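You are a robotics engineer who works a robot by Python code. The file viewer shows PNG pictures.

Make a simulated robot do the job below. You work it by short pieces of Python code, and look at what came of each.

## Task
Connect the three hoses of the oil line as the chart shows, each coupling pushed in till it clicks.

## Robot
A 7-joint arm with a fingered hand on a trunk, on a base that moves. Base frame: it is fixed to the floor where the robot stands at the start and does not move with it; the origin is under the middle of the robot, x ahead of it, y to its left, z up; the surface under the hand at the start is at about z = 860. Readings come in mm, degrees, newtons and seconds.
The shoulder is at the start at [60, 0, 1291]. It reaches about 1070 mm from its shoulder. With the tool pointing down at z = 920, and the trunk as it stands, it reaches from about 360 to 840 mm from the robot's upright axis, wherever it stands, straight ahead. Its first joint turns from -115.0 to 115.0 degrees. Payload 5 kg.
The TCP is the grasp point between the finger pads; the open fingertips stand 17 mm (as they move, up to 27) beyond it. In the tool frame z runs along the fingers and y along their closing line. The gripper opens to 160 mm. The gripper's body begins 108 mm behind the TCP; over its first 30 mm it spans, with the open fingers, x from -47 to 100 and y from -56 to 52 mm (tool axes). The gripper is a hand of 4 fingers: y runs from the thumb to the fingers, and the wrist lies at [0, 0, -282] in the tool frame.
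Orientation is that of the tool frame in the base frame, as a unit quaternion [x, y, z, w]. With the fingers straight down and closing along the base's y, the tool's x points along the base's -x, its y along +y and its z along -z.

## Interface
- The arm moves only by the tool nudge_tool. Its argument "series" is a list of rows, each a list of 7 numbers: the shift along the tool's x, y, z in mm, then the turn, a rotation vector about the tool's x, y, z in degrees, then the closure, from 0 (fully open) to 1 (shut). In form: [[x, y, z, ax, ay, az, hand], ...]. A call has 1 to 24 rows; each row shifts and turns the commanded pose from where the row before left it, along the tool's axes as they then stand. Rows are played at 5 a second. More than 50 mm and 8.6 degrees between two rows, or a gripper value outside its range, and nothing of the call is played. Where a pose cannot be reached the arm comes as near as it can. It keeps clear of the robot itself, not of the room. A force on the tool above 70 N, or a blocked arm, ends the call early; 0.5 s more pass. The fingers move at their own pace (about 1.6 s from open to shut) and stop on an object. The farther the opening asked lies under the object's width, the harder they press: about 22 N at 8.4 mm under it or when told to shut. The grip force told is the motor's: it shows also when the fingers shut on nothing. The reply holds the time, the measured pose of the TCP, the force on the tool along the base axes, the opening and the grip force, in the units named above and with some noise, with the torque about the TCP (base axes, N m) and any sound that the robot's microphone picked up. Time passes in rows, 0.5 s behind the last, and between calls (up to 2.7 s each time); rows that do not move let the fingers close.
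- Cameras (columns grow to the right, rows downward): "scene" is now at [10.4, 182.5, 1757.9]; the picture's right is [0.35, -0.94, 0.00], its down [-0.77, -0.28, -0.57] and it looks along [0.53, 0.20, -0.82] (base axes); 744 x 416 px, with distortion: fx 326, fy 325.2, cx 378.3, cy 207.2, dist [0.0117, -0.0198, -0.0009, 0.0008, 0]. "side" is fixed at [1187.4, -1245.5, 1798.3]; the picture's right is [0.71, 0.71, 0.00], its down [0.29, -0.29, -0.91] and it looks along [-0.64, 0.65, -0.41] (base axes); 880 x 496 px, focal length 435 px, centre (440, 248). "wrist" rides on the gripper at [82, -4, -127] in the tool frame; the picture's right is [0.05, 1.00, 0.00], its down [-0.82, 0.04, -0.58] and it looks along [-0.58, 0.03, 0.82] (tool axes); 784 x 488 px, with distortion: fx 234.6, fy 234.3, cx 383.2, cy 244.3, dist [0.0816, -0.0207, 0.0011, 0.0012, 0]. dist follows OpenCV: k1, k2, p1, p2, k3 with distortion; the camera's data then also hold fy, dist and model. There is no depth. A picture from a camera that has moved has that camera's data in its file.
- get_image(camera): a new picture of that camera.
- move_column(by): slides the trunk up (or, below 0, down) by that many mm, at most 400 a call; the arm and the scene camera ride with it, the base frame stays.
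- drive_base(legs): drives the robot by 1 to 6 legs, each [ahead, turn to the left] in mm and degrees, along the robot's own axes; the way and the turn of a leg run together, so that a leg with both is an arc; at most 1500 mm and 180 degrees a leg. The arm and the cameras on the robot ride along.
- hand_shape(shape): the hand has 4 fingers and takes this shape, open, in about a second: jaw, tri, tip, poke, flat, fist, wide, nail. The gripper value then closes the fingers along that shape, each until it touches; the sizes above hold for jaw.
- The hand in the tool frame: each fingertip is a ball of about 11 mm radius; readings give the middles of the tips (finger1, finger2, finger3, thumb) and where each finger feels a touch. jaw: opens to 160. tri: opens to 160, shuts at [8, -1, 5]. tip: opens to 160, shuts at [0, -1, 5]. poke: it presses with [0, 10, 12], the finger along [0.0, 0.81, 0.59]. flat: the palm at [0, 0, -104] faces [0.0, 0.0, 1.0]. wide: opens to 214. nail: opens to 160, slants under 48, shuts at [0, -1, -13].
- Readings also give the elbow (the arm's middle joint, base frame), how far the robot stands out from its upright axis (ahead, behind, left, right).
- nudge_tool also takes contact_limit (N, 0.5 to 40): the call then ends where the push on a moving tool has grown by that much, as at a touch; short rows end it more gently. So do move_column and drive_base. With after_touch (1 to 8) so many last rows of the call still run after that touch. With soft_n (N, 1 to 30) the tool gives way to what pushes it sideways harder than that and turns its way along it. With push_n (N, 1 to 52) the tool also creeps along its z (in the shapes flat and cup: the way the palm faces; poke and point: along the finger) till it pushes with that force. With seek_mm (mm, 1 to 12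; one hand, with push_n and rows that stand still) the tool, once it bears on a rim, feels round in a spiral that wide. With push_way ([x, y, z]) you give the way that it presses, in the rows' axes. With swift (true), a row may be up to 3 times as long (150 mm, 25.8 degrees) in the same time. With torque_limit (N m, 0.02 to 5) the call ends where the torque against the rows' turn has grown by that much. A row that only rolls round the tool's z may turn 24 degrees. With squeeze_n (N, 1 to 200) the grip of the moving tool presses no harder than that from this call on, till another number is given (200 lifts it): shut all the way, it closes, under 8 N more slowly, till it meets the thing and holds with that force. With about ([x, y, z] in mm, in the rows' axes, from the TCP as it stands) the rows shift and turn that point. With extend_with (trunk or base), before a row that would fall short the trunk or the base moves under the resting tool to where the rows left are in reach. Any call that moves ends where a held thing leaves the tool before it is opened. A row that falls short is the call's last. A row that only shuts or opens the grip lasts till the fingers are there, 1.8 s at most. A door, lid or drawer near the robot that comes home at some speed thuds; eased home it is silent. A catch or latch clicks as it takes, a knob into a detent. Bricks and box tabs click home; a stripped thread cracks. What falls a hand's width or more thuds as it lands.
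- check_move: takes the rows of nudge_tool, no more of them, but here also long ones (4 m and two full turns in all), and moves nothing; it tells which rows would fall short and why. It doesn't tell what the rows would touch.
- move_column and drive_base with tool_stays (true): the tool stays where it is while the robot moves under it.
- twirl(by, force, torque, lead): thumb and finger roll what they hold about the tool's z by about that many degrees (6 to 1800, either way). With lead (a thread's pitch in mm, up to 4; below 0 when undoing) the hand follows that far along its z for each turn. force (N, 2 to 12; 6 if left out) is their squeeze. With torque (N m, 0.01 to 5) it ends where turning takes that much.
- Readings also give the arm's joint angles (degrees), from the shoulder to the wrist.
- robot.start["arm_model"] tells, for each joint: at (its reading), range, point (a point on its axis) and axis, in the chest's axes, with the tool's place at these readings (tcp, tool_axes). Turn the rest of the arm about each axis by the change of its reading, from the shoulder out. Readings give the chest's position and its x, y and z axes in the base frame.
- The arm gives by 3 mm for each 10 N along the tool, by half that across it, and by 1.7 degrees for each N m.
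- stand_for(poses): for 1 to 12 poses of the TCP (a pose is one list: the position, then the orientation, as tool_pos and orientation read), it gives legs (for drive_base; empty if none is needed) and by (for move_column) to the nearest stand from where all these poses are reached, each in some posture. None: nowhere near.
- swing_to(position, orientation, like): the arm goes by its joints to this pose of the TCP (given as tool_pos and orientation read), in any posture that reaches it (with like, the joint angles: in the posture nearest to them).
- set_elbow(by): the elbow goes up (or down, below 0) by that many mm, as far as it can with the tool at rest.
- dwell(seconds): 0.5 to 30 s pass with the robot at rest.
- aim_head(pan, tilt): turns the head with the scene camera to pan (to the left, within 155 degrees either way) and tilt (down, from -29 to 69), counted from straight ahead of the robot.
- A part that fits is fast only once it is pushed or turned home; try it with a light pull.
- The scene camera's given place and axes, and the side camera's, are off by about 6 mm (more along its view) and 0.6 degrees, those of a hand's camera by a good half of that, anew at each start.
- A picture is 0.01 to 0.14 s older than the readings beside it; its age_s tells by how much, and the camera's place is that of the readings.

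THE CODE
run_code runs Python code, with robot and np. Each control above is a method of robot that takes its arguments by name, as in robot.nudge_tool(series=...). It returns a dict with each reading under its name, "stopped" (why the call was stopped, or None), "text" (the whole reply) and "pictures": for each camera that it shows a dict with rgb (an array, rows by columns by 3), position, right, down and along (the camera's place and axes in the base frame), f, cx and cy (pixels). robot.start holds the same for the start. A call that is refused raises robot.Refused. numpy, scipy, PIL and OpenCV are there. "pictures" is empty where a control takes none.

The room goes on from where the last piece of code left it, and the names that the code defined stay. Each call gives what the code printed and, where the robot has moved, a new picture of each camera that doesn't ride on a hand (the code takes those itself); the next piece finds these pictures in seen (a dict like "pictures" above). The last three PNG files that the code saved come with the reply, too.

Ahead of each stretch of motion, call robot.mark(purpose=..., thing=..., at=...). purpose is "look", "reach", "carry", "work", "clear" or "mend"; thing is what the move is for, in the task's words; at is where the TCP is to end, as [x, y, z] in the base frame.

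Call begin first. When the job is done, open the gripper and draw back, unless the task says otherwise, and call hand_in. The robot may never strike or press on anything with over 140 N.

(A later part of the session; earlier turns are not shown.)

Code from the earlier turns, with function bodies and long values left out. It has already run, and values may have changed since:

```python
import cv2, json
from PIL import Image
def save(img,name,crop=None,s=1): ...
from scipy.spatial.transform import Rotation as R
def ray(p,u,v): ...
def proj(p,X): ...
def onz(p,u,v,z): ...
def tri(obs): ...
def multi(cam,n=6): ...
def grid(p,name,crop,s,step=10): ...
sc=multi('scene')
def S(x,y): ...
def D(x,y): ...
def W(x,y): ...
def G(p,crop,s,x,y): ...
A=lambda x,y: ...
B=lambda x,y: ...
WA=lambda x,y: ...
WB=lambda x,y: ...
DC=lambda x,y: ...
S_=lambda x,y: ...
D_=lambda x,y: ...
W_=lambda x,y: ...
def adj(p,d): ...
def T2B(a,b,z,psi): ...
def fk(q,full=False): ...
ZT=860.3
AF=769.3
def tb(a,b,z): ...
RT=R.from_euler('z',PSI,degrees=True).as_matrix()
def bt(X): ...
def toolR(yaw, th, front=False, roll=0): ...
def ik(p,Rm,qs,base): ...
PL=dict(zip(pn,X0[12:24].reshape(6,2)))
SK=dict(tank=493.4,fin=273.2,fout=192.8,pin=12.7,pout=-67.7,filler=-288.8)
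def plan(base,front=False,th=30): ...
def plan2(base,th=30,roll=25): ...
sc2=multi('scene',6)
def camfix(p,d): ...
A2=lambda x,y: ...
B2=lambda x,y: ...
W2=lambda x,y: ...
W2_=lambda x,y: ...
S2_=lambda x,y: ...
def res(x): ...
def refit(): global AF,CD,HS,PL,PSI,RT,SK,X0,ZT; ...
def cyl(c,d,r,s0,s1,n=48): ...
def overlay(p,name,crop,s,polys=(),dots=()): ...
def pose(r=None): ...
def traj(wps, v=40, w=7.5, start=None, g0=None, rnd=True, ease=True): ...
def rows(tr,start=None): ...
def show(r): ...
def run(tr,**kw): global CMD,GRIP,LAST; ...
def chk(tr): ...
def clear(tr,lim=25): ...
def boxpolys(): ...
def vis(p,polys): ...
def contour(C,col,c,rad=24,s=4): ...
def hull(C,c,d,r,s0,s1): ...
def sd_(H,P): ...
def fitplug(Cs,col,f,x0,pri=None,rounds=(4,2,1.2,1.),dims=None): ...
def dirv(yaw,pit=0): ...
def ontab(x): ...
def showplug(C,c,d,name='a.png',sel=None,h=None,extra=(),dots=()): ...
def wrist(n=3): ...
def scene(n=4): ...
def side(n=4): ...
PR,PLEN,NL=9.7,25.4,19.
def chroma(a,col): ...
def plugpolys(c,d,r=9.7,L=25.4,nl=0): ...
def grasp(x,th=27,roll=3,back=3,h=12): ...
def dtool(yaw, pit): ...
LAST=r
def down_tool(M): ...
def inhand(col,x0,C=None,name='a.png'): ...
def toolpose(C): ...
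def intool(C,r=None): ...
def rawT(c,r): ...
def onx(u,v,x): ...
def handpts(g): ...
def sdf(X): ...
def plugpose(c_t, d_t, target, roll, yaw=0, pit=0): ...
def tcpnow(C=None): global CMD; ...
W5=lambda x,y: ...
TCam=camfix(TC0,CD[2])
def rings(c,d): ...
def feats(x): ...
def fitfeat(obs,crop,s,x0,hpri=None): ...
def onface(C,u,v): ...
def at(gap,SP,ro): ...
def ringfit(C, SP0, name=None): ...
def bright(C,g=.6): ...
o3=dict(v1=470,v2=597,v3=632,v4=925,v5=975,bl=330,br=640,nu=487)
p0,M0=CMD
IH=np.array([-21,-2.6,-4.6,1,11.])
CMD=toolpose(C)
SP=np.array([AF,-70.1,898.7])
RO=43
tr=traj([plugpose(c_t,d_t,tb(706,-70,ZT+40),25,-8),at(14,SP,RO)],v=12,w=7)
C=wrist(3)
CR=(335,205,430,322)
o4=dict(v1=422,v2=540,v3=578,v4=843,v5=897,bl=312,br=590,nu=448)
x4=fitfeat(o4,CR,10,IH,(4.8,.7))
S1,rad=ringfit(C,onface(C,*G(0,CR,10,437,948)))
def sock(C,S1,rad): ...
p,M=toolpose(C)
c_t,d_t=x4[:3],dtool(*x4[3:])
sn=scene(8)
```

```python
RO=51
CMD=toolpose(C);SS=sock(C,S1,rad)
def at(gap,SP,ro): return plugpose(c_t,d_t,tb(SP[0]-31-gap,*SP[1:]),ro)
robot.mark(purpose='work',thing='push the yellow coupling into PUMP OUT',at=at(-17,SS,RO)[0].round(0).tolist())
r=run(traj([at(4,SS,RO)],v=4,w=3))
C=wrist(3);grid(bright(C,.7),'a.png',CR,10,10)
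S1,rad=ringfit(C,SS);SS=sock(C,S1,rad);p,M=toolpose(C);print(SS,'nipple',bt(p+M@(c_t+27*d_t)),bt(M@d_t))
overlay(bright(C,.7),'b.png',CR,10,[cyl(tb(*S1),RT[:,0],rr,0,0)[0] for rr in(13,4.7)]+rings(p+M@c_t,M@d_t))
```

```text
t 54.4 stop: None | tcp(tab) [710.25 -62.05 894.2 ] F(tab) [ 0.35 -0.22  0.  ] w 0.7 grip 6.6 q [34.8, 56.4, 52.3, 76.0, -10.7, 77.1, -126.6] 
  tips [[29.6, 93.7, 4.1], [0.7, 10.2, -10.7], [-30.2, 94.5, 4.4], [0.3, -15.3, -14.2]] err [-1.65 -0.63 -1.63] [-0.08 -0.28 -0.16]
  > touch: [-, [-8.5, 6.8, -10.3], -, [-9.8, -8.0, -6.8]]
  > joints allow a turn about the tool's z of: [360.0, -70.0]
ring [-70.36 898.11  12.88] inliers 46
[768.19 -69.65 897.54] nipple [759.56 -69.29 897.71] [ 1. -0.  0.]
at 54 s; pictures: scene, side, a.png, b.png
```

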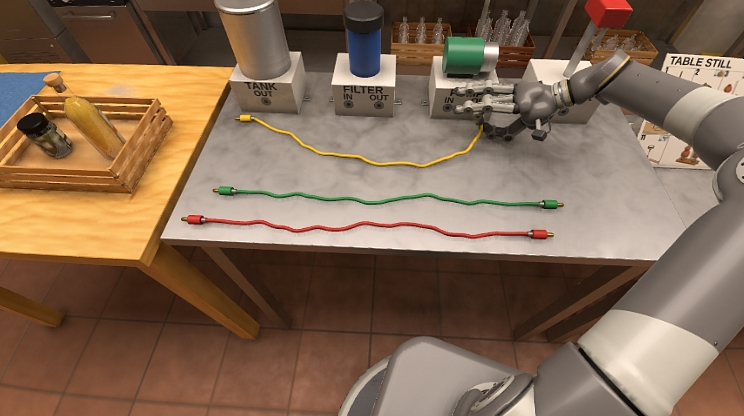

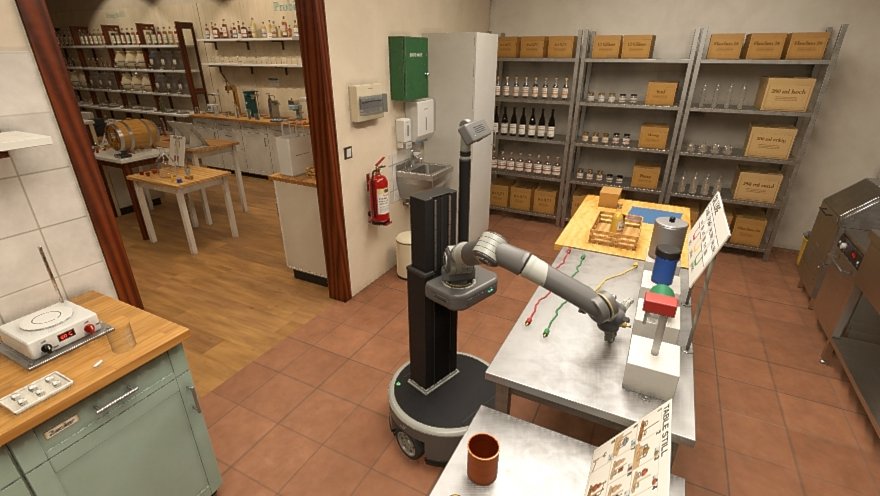

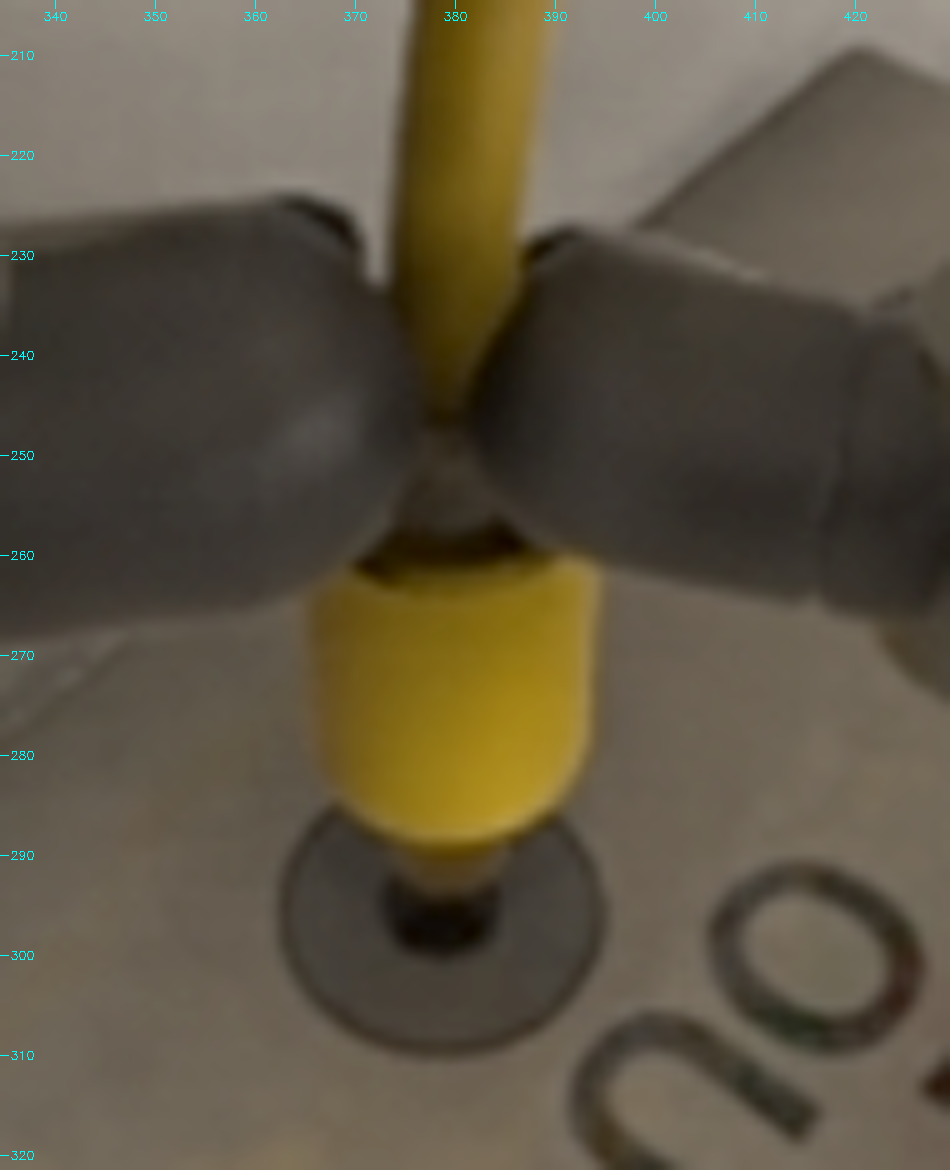

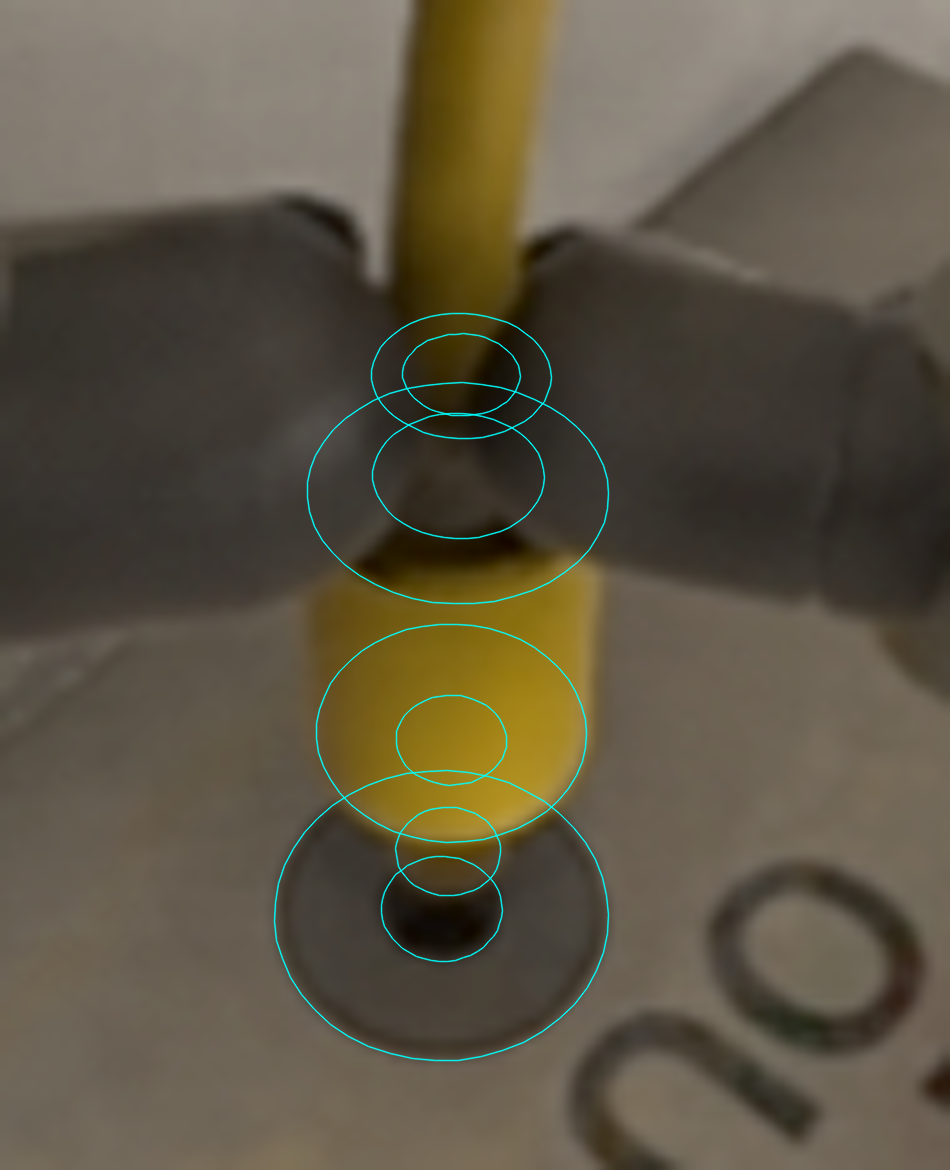

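```python
p0,M0=CMD
tr=traj([(p0+tb(2,-.5,0),M0),(p0+tb(24,-.5,0),M0)],v=2,ease=False)
r=run(tr,contact_limit=8)
C=wrist(3);p,M=toolpose(C);print('nipple',bt(p+M@(c_t+27*d_t)),r['wrist_torque'])
grid(bright(C,.7),'a.png',CR,10,10)
```

```text
t 57.2 stop: stopped in row 12: the force on the tool changed by as much as was asked; the commanded pose now lies on the row's line, as far along as the tool got | tcp(tab) [726.39 -64.14 893.5 ] F(tab) [-2.03  0.87  0.4 ] w 0.0 grip 14.0 q [32.5, 58.1, 51.5, 71.8, -12.0, 79.0, -126.5] 
  tips [[30.6, 95.0, 4.1], [-0.6, 8.9, -11.6], [-30.2, 94.5, 4.4], [0.3, -15.3, -14.2]] err [-9.51 -2.21 -2.33] [-0.08 -0.28 -0.16]
  > touch: [-, [-8.9, 8.2, -10.0], -, [-8.5, -7.2, -5.2]]
  > joints allow a turn about the tool's z of: [360.0, -60.0]
  > stopped in row 12: the force on the tool changed by as much as was asked; the commanded pose now lies on the row's line, as far along as the tool got
nipple [774.19 -70.25 897.08] [0.02, -0.08, -0.02]
at 57 s; pictures: scene, side, a.png
```

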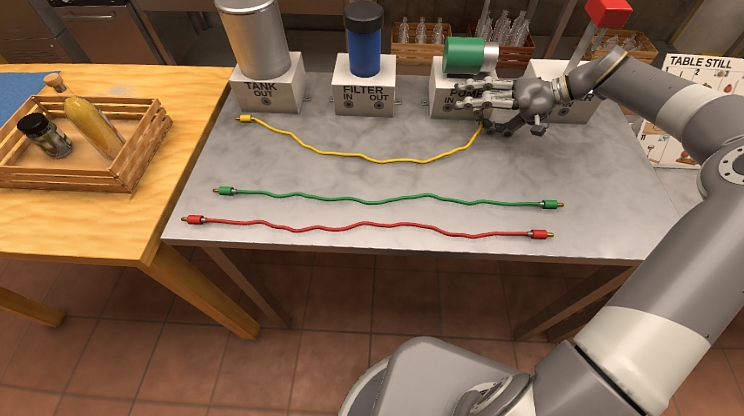

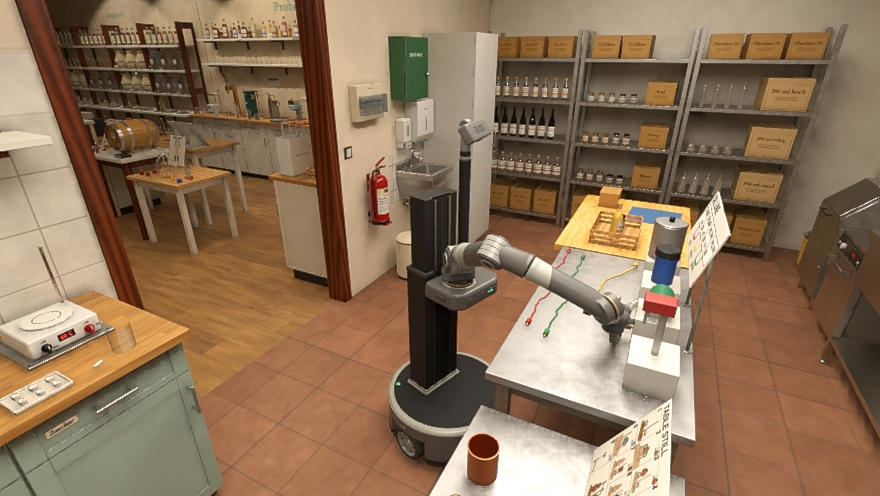

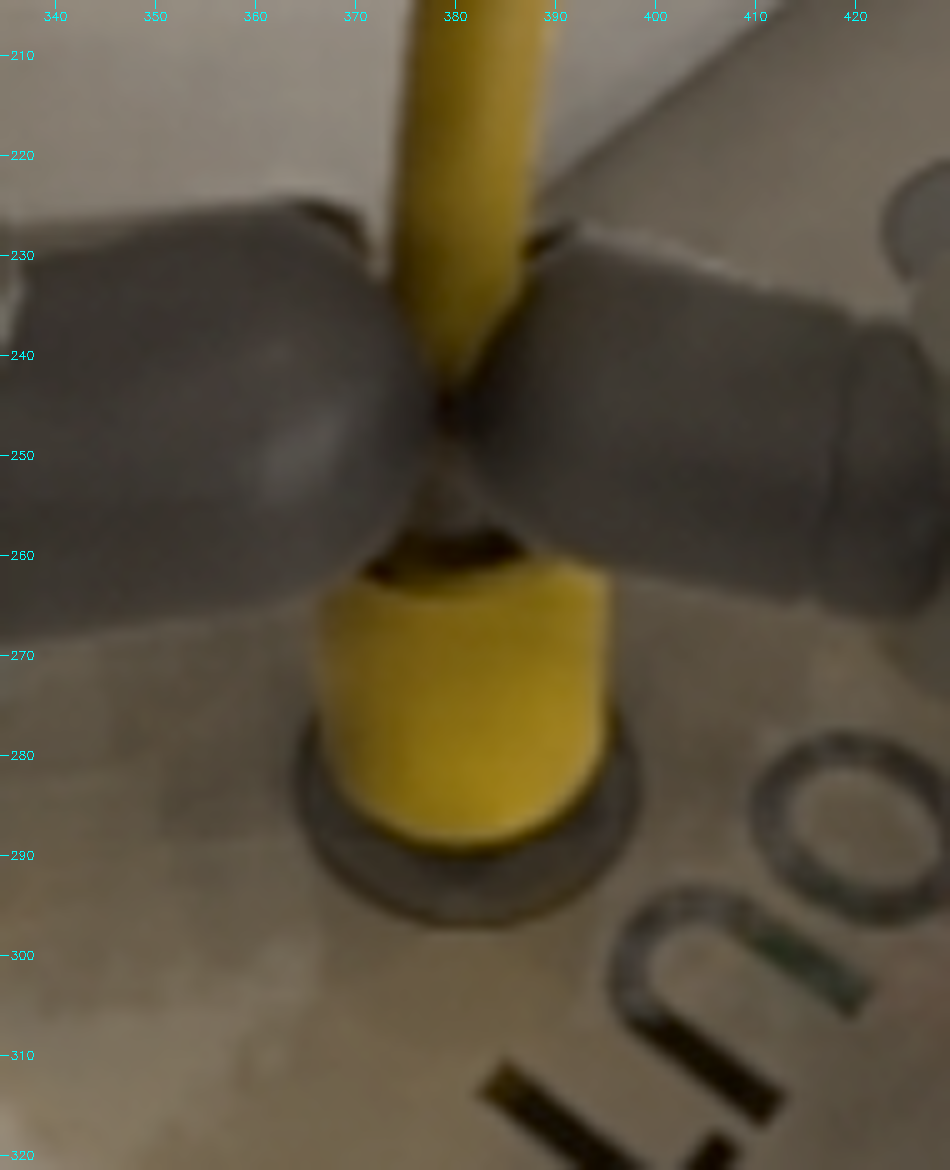

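```python
p0,M0=CMD
tr=traj([(p0+tb(18,0,0),M0)],v=2,ease=False)
r=run(tr,contact_limit=20)
C=wrist(3);p,M=toolpose(C);print('nipple',bt(p+M@(c_t+27*d_t)),r['wrist_torque'])
grid(bright(C,.7),'a.png',CR,10,10)
```

```text
t 59.5 stop: stopped in row 9: the force on the tool changed by as much as was asked; the commanded pose now lies on the row's line, as far along as the tool got | tcp(tab) [733.81 -61.71 893.9 ] F(tab) [-5.06  0.59  1.9 ] w 0.0 grip 14.1 q [31.4, 58.9, 51.3, 70.0, -12.5, 80.1, -126.5] 
  tips [[30.6, 95.0, 4.1], [-0.6, 8.9, -11.6], [-30.1, 96.6, 4.1], [0.3, -15.3, -14.2]] err [-10.59   2.43   0.4 ] [0.22 0.33 0.16]
  > touch: [-, [-8.2, 8.6, -11.4], [-32.9, 88.6, 10.8], [-7.1, -6.5, -4.9]]
  > joints allow a turn about the tool's z of: [360.0, -60.0]
  > heard: snap
  > stopped in row 9: the force on the tool changed by as much as was asked; the commanded pose now lies on the row's line, as far along as the tool got
nipple [780.42 -69.75 898.5 ] [0.05, -0.03, -0.02]
at 59 s; pictures: scene, side, a.png
```

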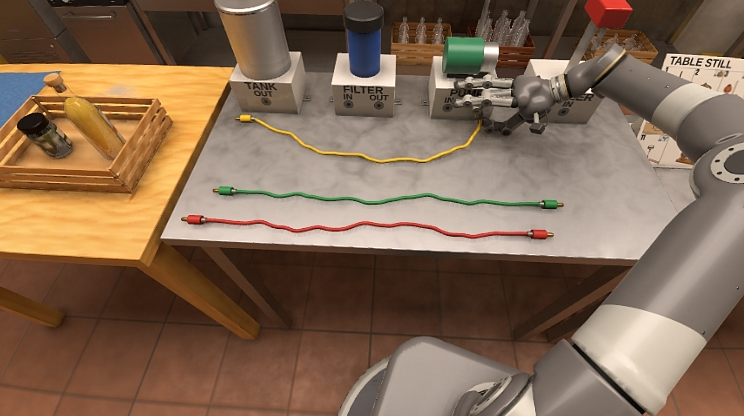

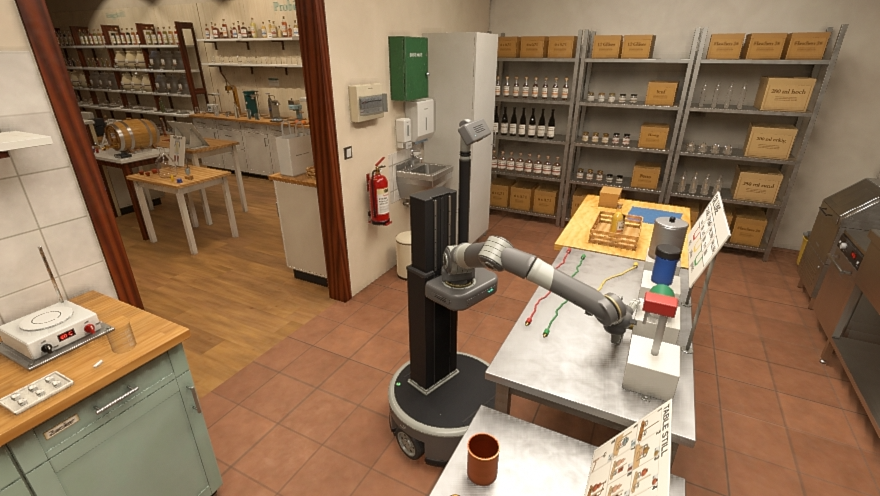

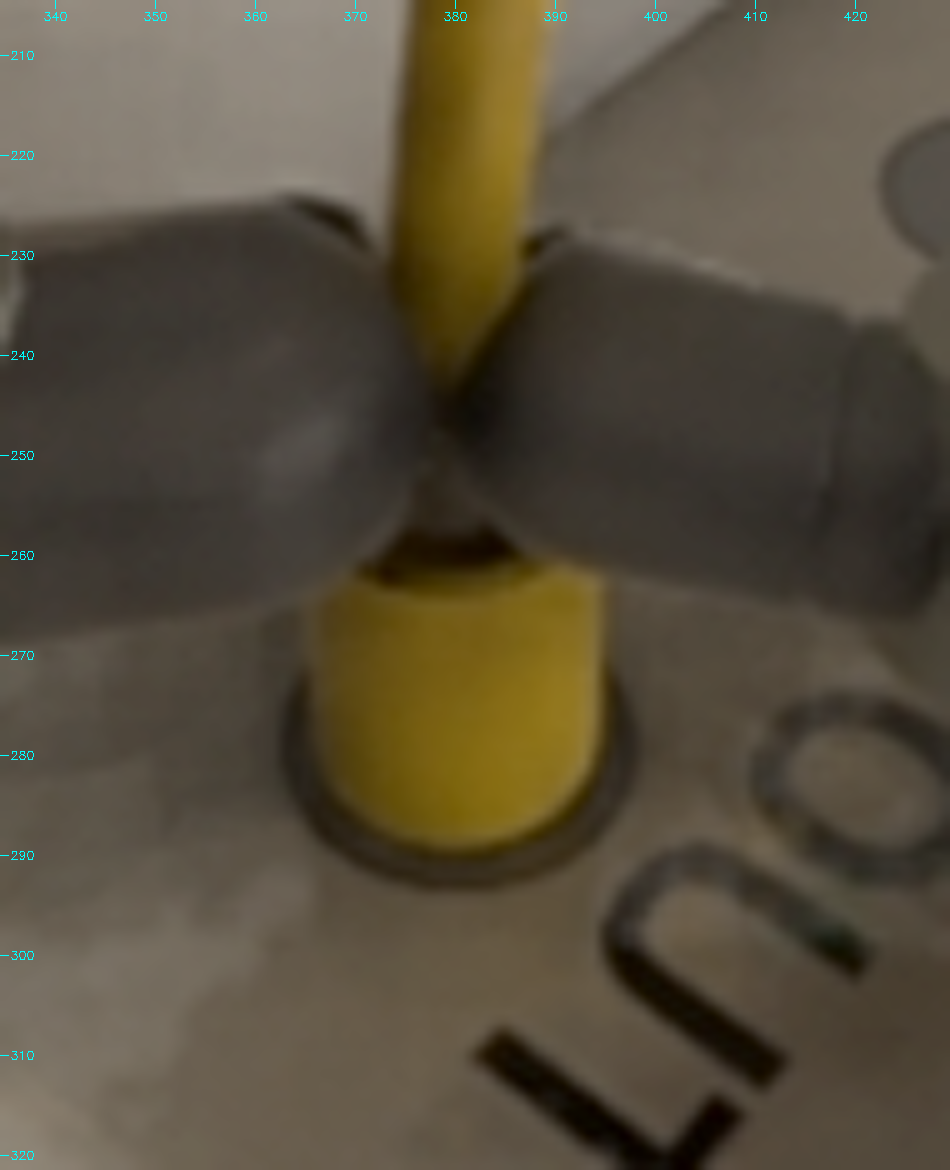

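```python
sn=scene(8)
def topview(C,name,a0,a1,b0,b1,z,s=3,polys=()):
    aa=np.arange(a1,a0,-1/s);bb=np.arange(b1,b0,-1/s);Bm,Am=np.meshgrid(bb,aa)
    P=np.stack([Am,Bm,np.full_like(Am,z)],-1).reshape(-1,3)@RT.T;uv=proj(C,P).reshape(*Am.shape,2).astype(np.float32)
    im=cv2.remap(C['rgb'],uv[...,0],uv[...,1],cv2.INTER_CUBIC)
    for a in range(int(a0//50+1)*50,int(a1),50):
        y=int((a1-a)*s);cv2.line(im,(0,y),(12,y),(0,255,255),1);cv2.putText(im,str(a),(14,y+4),0,.45,(0,0,255),1)
    for b in range(int(b0//50+1)*50,int(b1),50):
        x=int((b1-b)*s);cv2.line(im,(x,0),(x,12),(0,255,255),1);cv2.putText(im,str(b),(x-12,26),0,.45,(0,0,255),1)
    for Q in polys:
        Q=bt(Q);cv2.polylines(im,[np.int32(np.stack([(b1-Q[:,1])*s,(a1-Q[:,0])*s],1))],True,(0,255,255),1)
    Image.fromarray(im).save(name)
g=bt(onz(sn,246,118.5,ZT+PR));print(g)
x,sel=fitplug([sn],'y',ontab,[g[0],g[1],88],rounds=(1.5,1,.7));YL=x
topview(sn,'a.png',620,800,350,650,ZT+8,4,plugpolys(*ontab(x)))
topview(sn,'b.png',350,820,-380,660,ZT+5,1.5)
```

```text
[727.59 541.6  869.83]
fit [729.46 545.15  89.  ] n [61] rms 0.48
at 59 s; pictures: a.png, b.png
```

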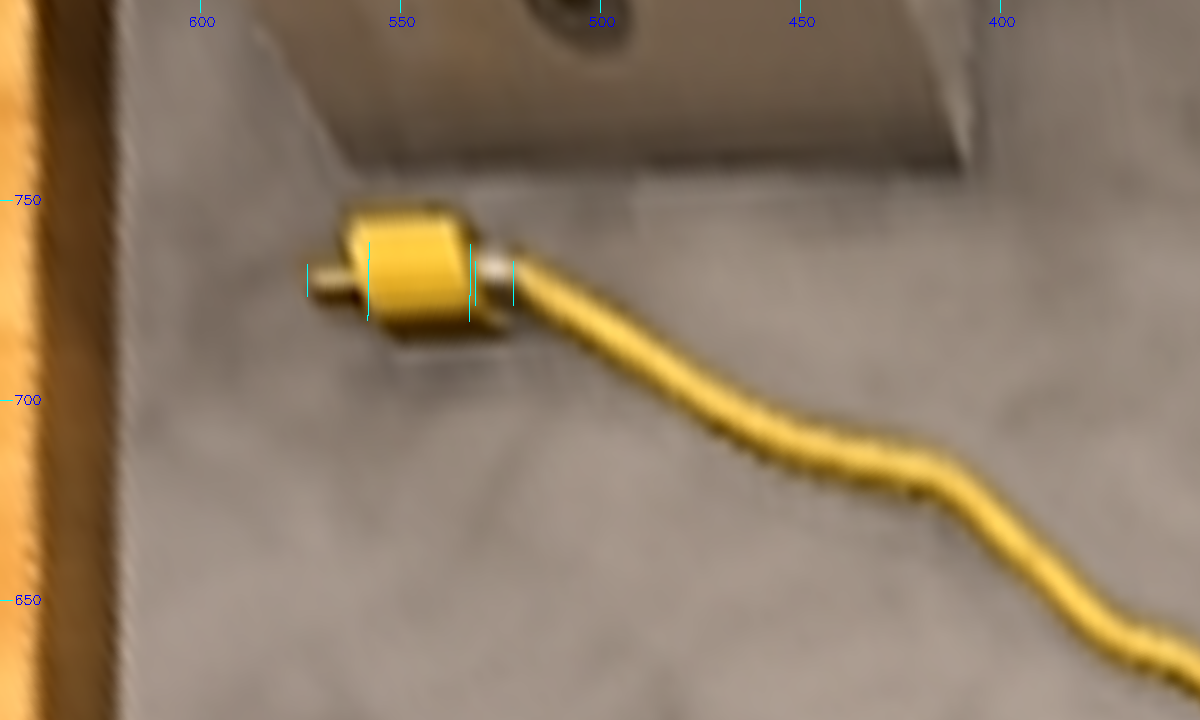

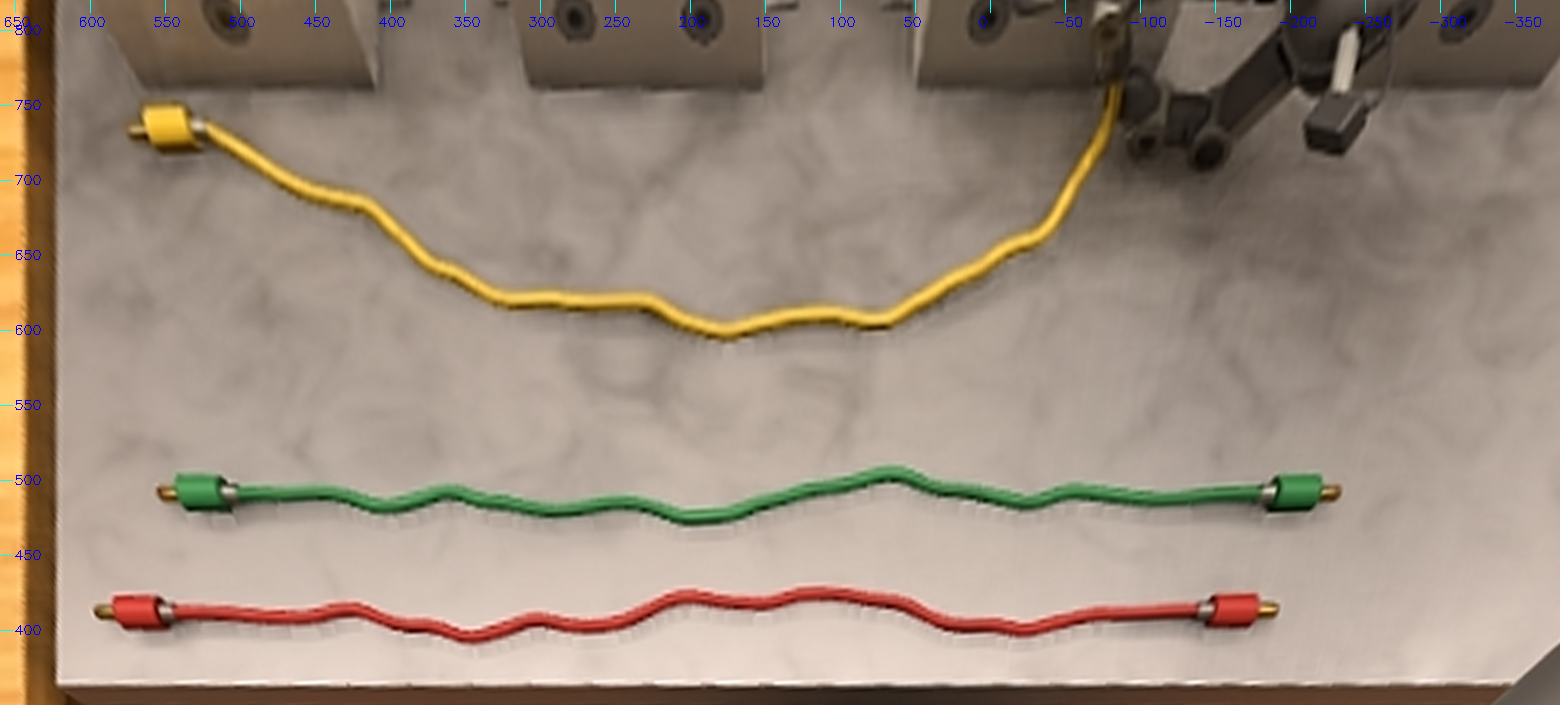

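```python
T=intool(C);print('thumb open dj',onx(216.5,225.5,15),onx(187.5,232,15),'mid',onx(206,274,18),onx(162,290,18))
# height of the wooden table: its near right corner seen from both heights
s1=camfix(sc,CD[0]);s2=camfix(sc2,CD[0])
X,e=tri([(s1,205.5,304),(s2,139,260.5)]);print('wood',bt(X),e)
X,e=tri([(s1,262,137.5),(s2,236,67)]);print('wood',bt(X),e)
DEFL=1.22
CMD=toolpose(C);p0,M0=CMD
TH=np.array([0,-92.8,3.9]);Ml=toolR(82,14,roll=2)
hook=tb(747.5,515,ZT+16.5)-Ml@TH;print(bt(hook));clear([(hook,Ml,0)])
out=-M0[:,2]
t1=[(p0+tb(-1.5,0,0),M0,.89)]+traj([(p0+out*22+tb(-12,0,4),M0,.89)],v=12,start=(p0+tb(-1.5,0,0),M0),g0=.89)
t2=traj([(tb(670,-40,ZT+110),toolR(10,16,roll=25),.7),(tb(625,330,ZT+130),toolR(60,15,roll=5),.1),(hook+tb(-10,-6,42),Ml,0)],v=45,w=8,start=t1[-1][:2],g0=.89)
tr=t1+t2;clear(tr);chk(tr)
```

```text
thumb open dj [ 15.   -86.24 -19.9 ] [ 15.   -95.35 -26.89] mid [ 18.   -67.39 -58.54] [ 18.   -76.33 -66.82]
wood [319.45 649.67 853.81] [array([-0.9,  1.1]), array([ 1.4, -1.4])]
wood [977.44 649.55 855.16] [array([ 0.6, -0.2]), array([-0.7,  0.2])]
[655.66 526.95 883.66]
{'table': (3.9, 0, [0.0, -94.0, 4.0]), 'tankbox': (4.6, 0, [0.0, -94.0, -21.0]), 'tank': (10.5, 0, [0.0, -94.0, -21.0])}
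{'table': (2.0, 0, [0.0, -45.0, -25.0]), 'tankbox': (14.6, 22, [0.0, -94.0, -21.0]), 'pumpbox': (1.5, 0, [-30.0, 94.0, 6.0]), 'fillerbox': (19.7, 0, [-22.0, -30.0, -128.0]), 'tank': (19.4, 22, [0.0, -94.0, -21.0])}
23 rows: every row is in reach
fingertips at the last pose, as now bent (base frame): [[368.0, 652.0, 913.0], [449.0, 691.0, 933.0], [358.0, 709.0, 927.0], [473.0, 695.0, 934.0]]
at 59 s; pictures: scene, side
```

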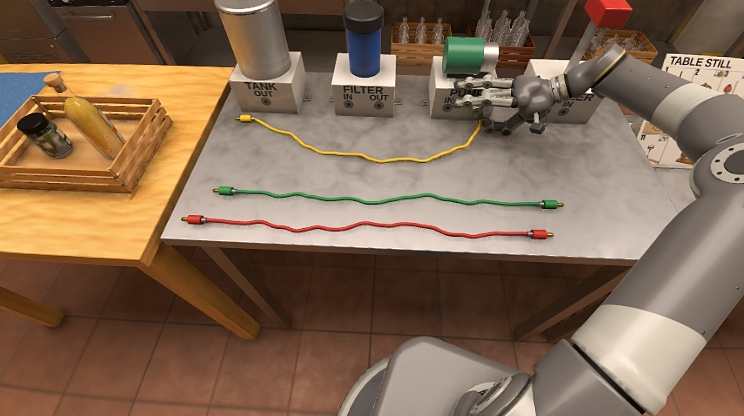

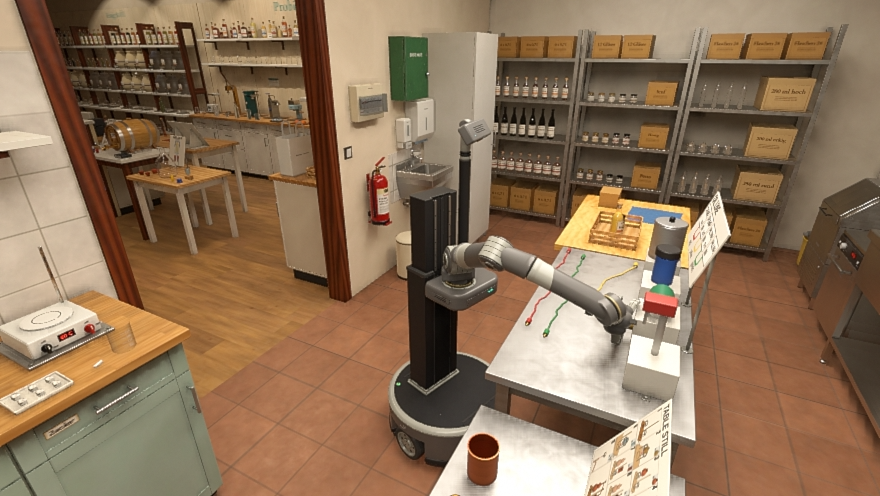

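```python
_sdf=sdf
def sdf(X):
    o=_sdf(X);o.pop('wood');return o
robot.mark(purpose='clear',thing='yellow coupling in PUMP OUT',at=t1[-1][0].round(0).tolist())
t1=[(p0,M0,.9)]+traj([(p0+out*24+tb(-12,0,4),M0,.9)],v=14,g0=.9)
r=run(t1)
C=wrist(1);grid(bright(C,.7),'b.png',(300,160,470,322),6,20)
if not r['stopped']:
    robot.mark(purpose='reach',thing='left coupling of the yellow hose',at=hook.round(0).tolist())
    t2=traj([(tb(670,-40,ZT+110),toolR(10,16,roll=25),.7),(tb(625,330,ZT+130),toolR(60,15,roll=5),.1),(hook+tb(-10,-6,42),Ml,0)],v=42,w=8)
    r=run(t2)
    C=wrist(3);x,sel=fitplug([C],'y',ontab,YL);YL=x;p,M=toolpose(C)
    overlay(C,'a.png',(0,0,784,488),2,vis(C,boxpolys()+plugpolys(*ontab(x))),[p+M@np.array(t) for t in r['fingertips']])
```

```text
t 62.0 stop: None | tcp(tab) [716.95 -81.57 912.3 ] F(tab) [-0.16 -0.16  0.9 ] w 16.6 grip 0.1 q [34.2, 56.9, 51.9, 71.2, -12.9, 82.6, -127.8] 
  tips [[30.1, 124.5, -15.2], [0.3, 19.6, -11.4], [-30.2, 121.8, -12.5], [-0.2, -21.3, -14.2]] err [ 0.54 -0.46 -1.95] [-0.25  0.13  0.01]
  > joints allow a turn about the tool's z of: [360.0, -60.0]
t 66.2 stop: None | tcp(tab) [648.77 519.35 920.1 ] F(tab) [ 0.76 -0.56  0.3 ] w 159.8 grip 0.0 q [-51.0, 68.6, 40.1, 16.7, -62.0, 107.9, -161.7] 
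  tips [[30.1, 124.5, -15.2], [-0.7, 91.7, 5.9], [-30.2, 121.8, -12.5], [-0.4, -91.6, 3.4]] err [ 3.12 -1.61 -5.56] [-0.37 -0.04 -0.17]
  > joints allow a turn about the tool's z of: [340.0, -10.0]
fit [733.8  544.61  91.52] n [115] rms 0.45
at 66 s; pictures: scene, side, b.png, a.png
```

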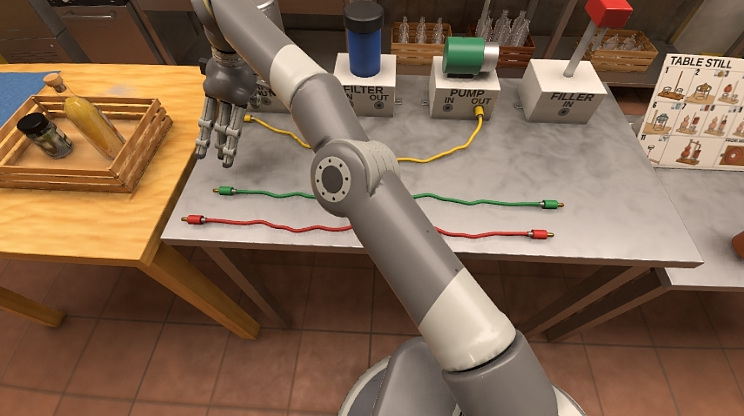

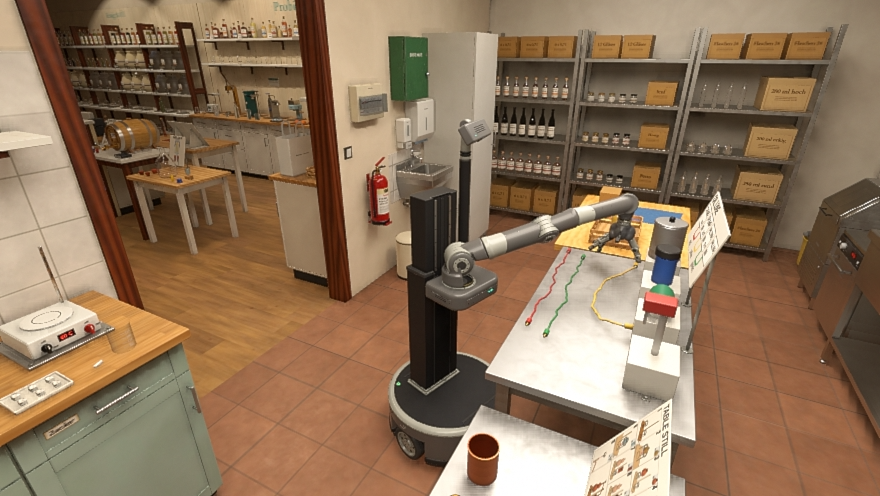

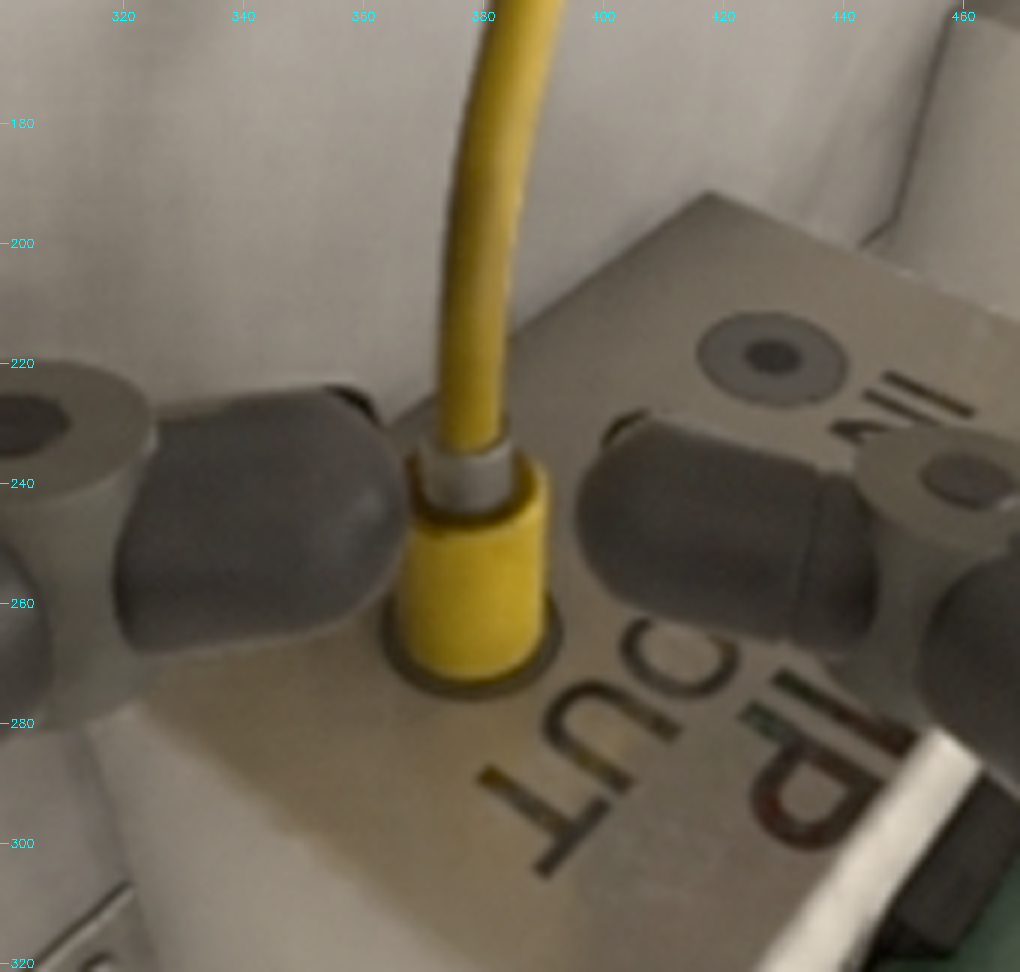

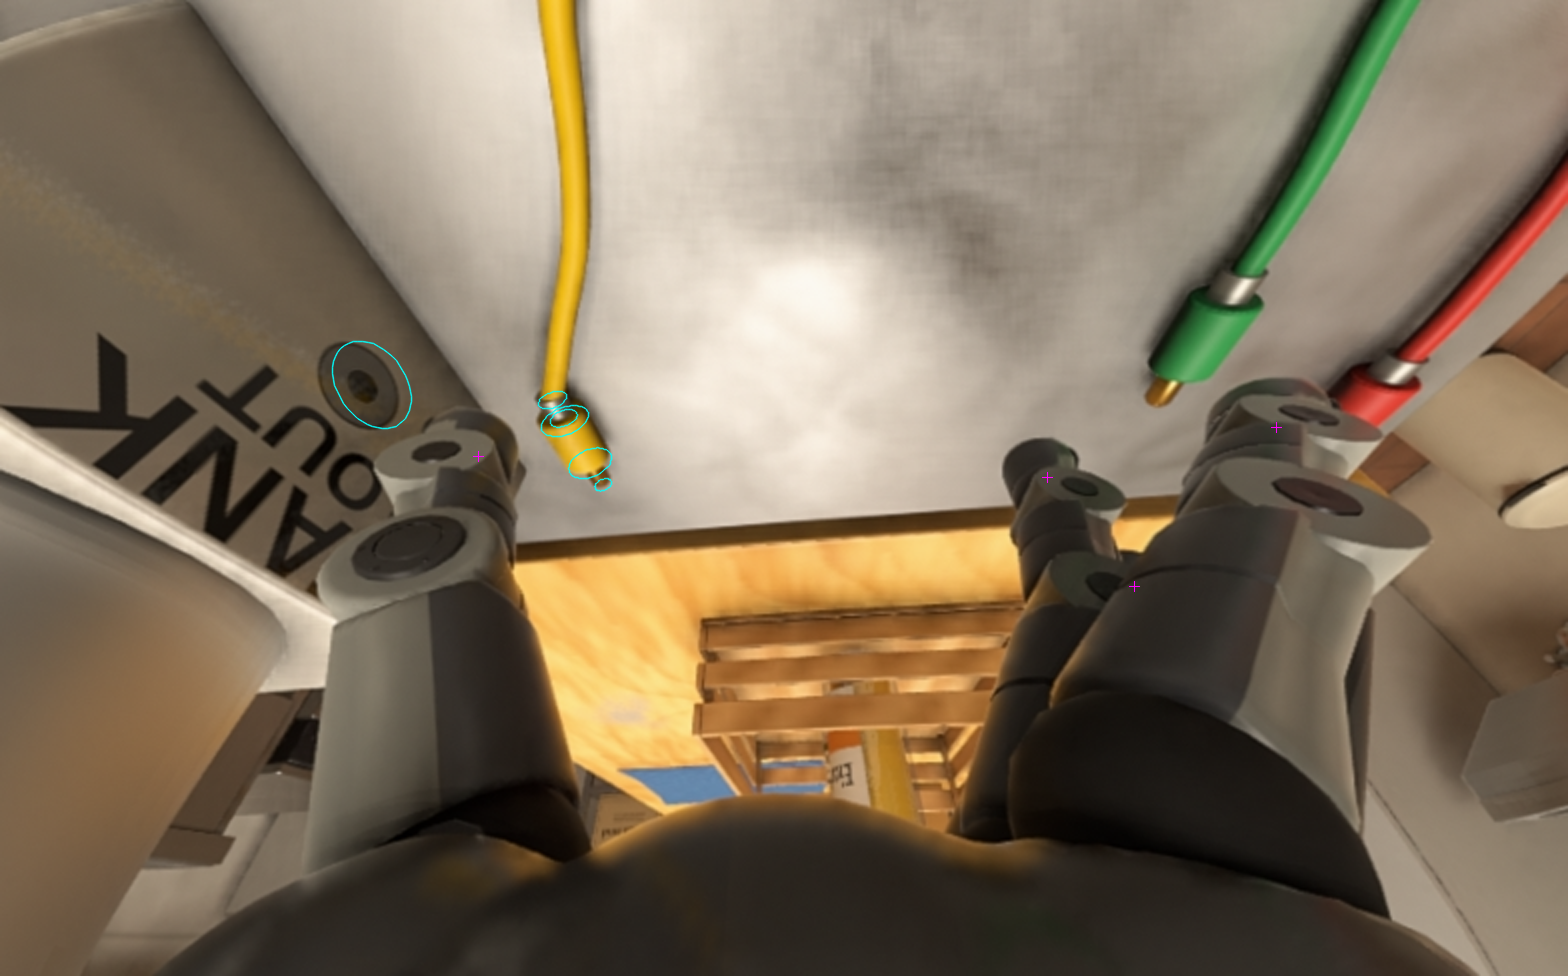

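```python
TCam['position']=TCam['position']+[0,1.2,0]
RR=12.92
def sock(C,S1,rad):
    o=bt(C['position']);return o+(S1-o)*(RR/rad)
S1,rad=ringfit(C,onface(C,182,193));SS=sock(C,S1,rad);off=np.array([AF,SK['tank'],ZT+HS])-SS;print(SS,'offset',off)
for k,col in(('greenL','g'),('redL','r')):
    x,sel=fitplug([C],col,ontab,[*PL[k],90]);print(PL[k])
Cc=dict(C);Cc['position']=C['position']+tb(*off)
for k,col in(('greenL','g'),('redL','r')):
    x,sel=fitplug([Cc],col,ontab,[*PL[k],90]);print(PL[k])
x,sel=fitplug([Cc],'y',ontab,YL)
print(bt(toolpose(C)[0]),bt(toolpose(Cc)[0]),bt(CMD[0]))
for uv in((94,1),(170,107),(238,200)): print(bt(onz(C,*uv,ZT)),bt(onz(Cc,*uv,ZT)))
showplug(Cc,*ontab(x),'a.png',sel[0],h=60)
```

```text
ring [487.84 902.46  12.68] inliers 60
[769.18 489.34 900.14] offset [-2.41  0.9  -1.67]
fit [492.83 521.1   91.75] n [245] rms 0.69
[488.94 522.4 ]
fit [415.14 561.93  88.9 ] n [93] rms 0.45
[409.3  564.41]
fit [492.31 520.65  90.99] n [225] rms 0.76
[488.94 522.4 ]
fit [415.35 561.35  88.76] n [93] rms 0.56
[409.3  564.41]
fit [730.39 541.5   90.95] n [155] rms 0.37
[649.73 519.29 920.85] [647.32 520.19 919.18] [645.66 520.95 925.66]
[771.5  410.88 860.13] [767.76 411.77 860.13]
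[771.06 455.96 860.13] [767.32 456.39 860.13]
[771.09 526.04 860.13] [767.35 525.75 860.13]
at 66 s; pictures: a.png
```

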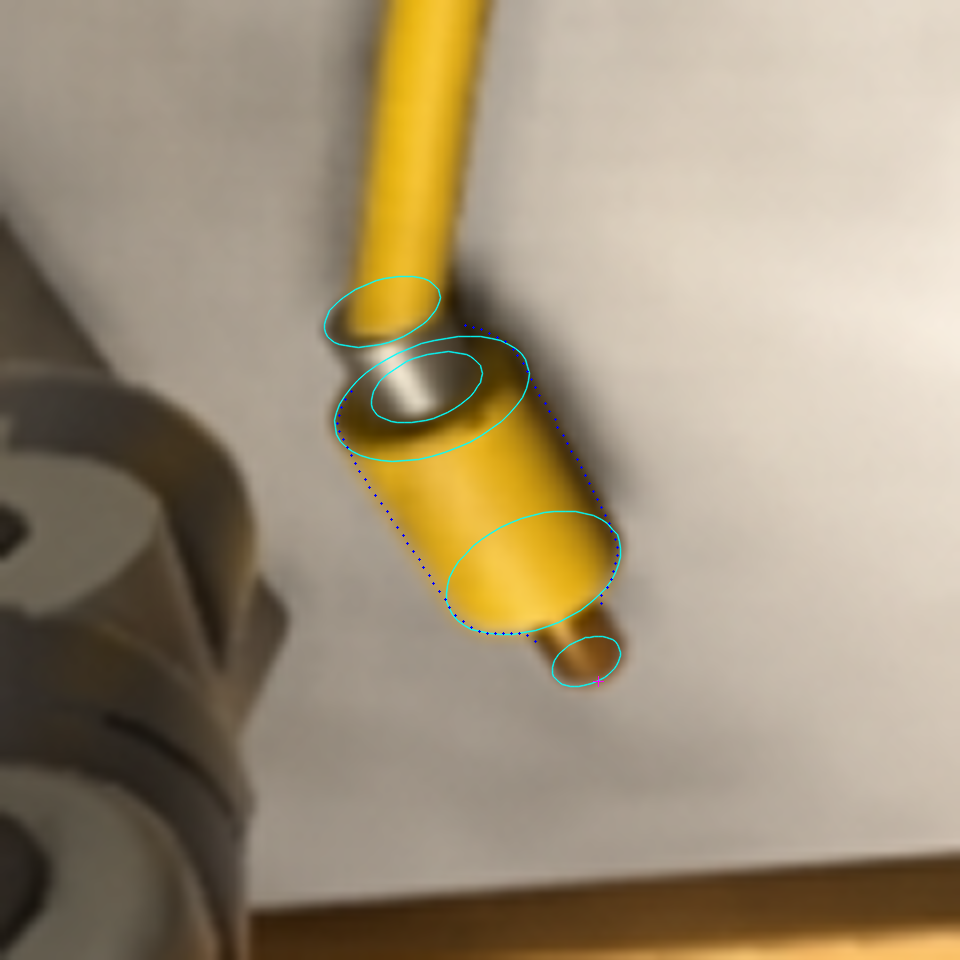

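```python
YL=x
p,M=toolpose(C);CMD=(tb(646.8,520,920.3),M)
hook=tb(748,513,ZT+16.5)-Ml@TH
tr=traj([(hook+tb(0,0,22),Ml),(hook,Ml)],v=5,ease=False);clear(tr,10)
r=run(tr,contact_limit=3)
C=wrist(2);x,sel=fitplug([C],'y',ontab,YL);p,M=toolpose(C)
print([bt(p+M@np.array(t)) for t in r['fingertips']])
save(C['rgb'],'a.png',None,2)
```

```text
{'table': (3.9, 8, [0.0, -94.0, 4.0]), 'tankbox': (4.1, 8, [0.0, -94.0, -21.0]), 'tank': (9.6, 5, [0.0, -94.0, -21.0])}
t 67.5 stop: None | tcp(tab) [653.77 523.72 907.9 ] F(tab) [-0.66 -0.1  -0.2 ] w 159.9 grip 0.1 q [-54.0, 73.2, 40.2, 7.1, -64.9, 112.0, -166.1] 
  tips [[30.1, 124.5, -15.2], [-0.7, 91.7, 5.9], [-30.2, 121.8, -12.5], [-0.1, -92.5, 3.9]] err [-2.39 -1.24 24.24] [ 0.19 -0.06 -0.36]
  > out of reach, approached as far as the arm can: row 4 (row 4: the arm is stretched; short by 5.0 mm and 0.0 degrees)
  > joints allow a turn about the tool's z of: [340.0, -10.0]
fit [734.13 543.73  90.79] n [158] rms 0.34
[array([527.27, 509.79, 920.72]), array([564.29, 539.86, 906.78]), array([538.8 , 567.83, 932.92]), array([746.4 , 512.46, 902.28])]
at 68 s; pictures: scene, side, a.png
```

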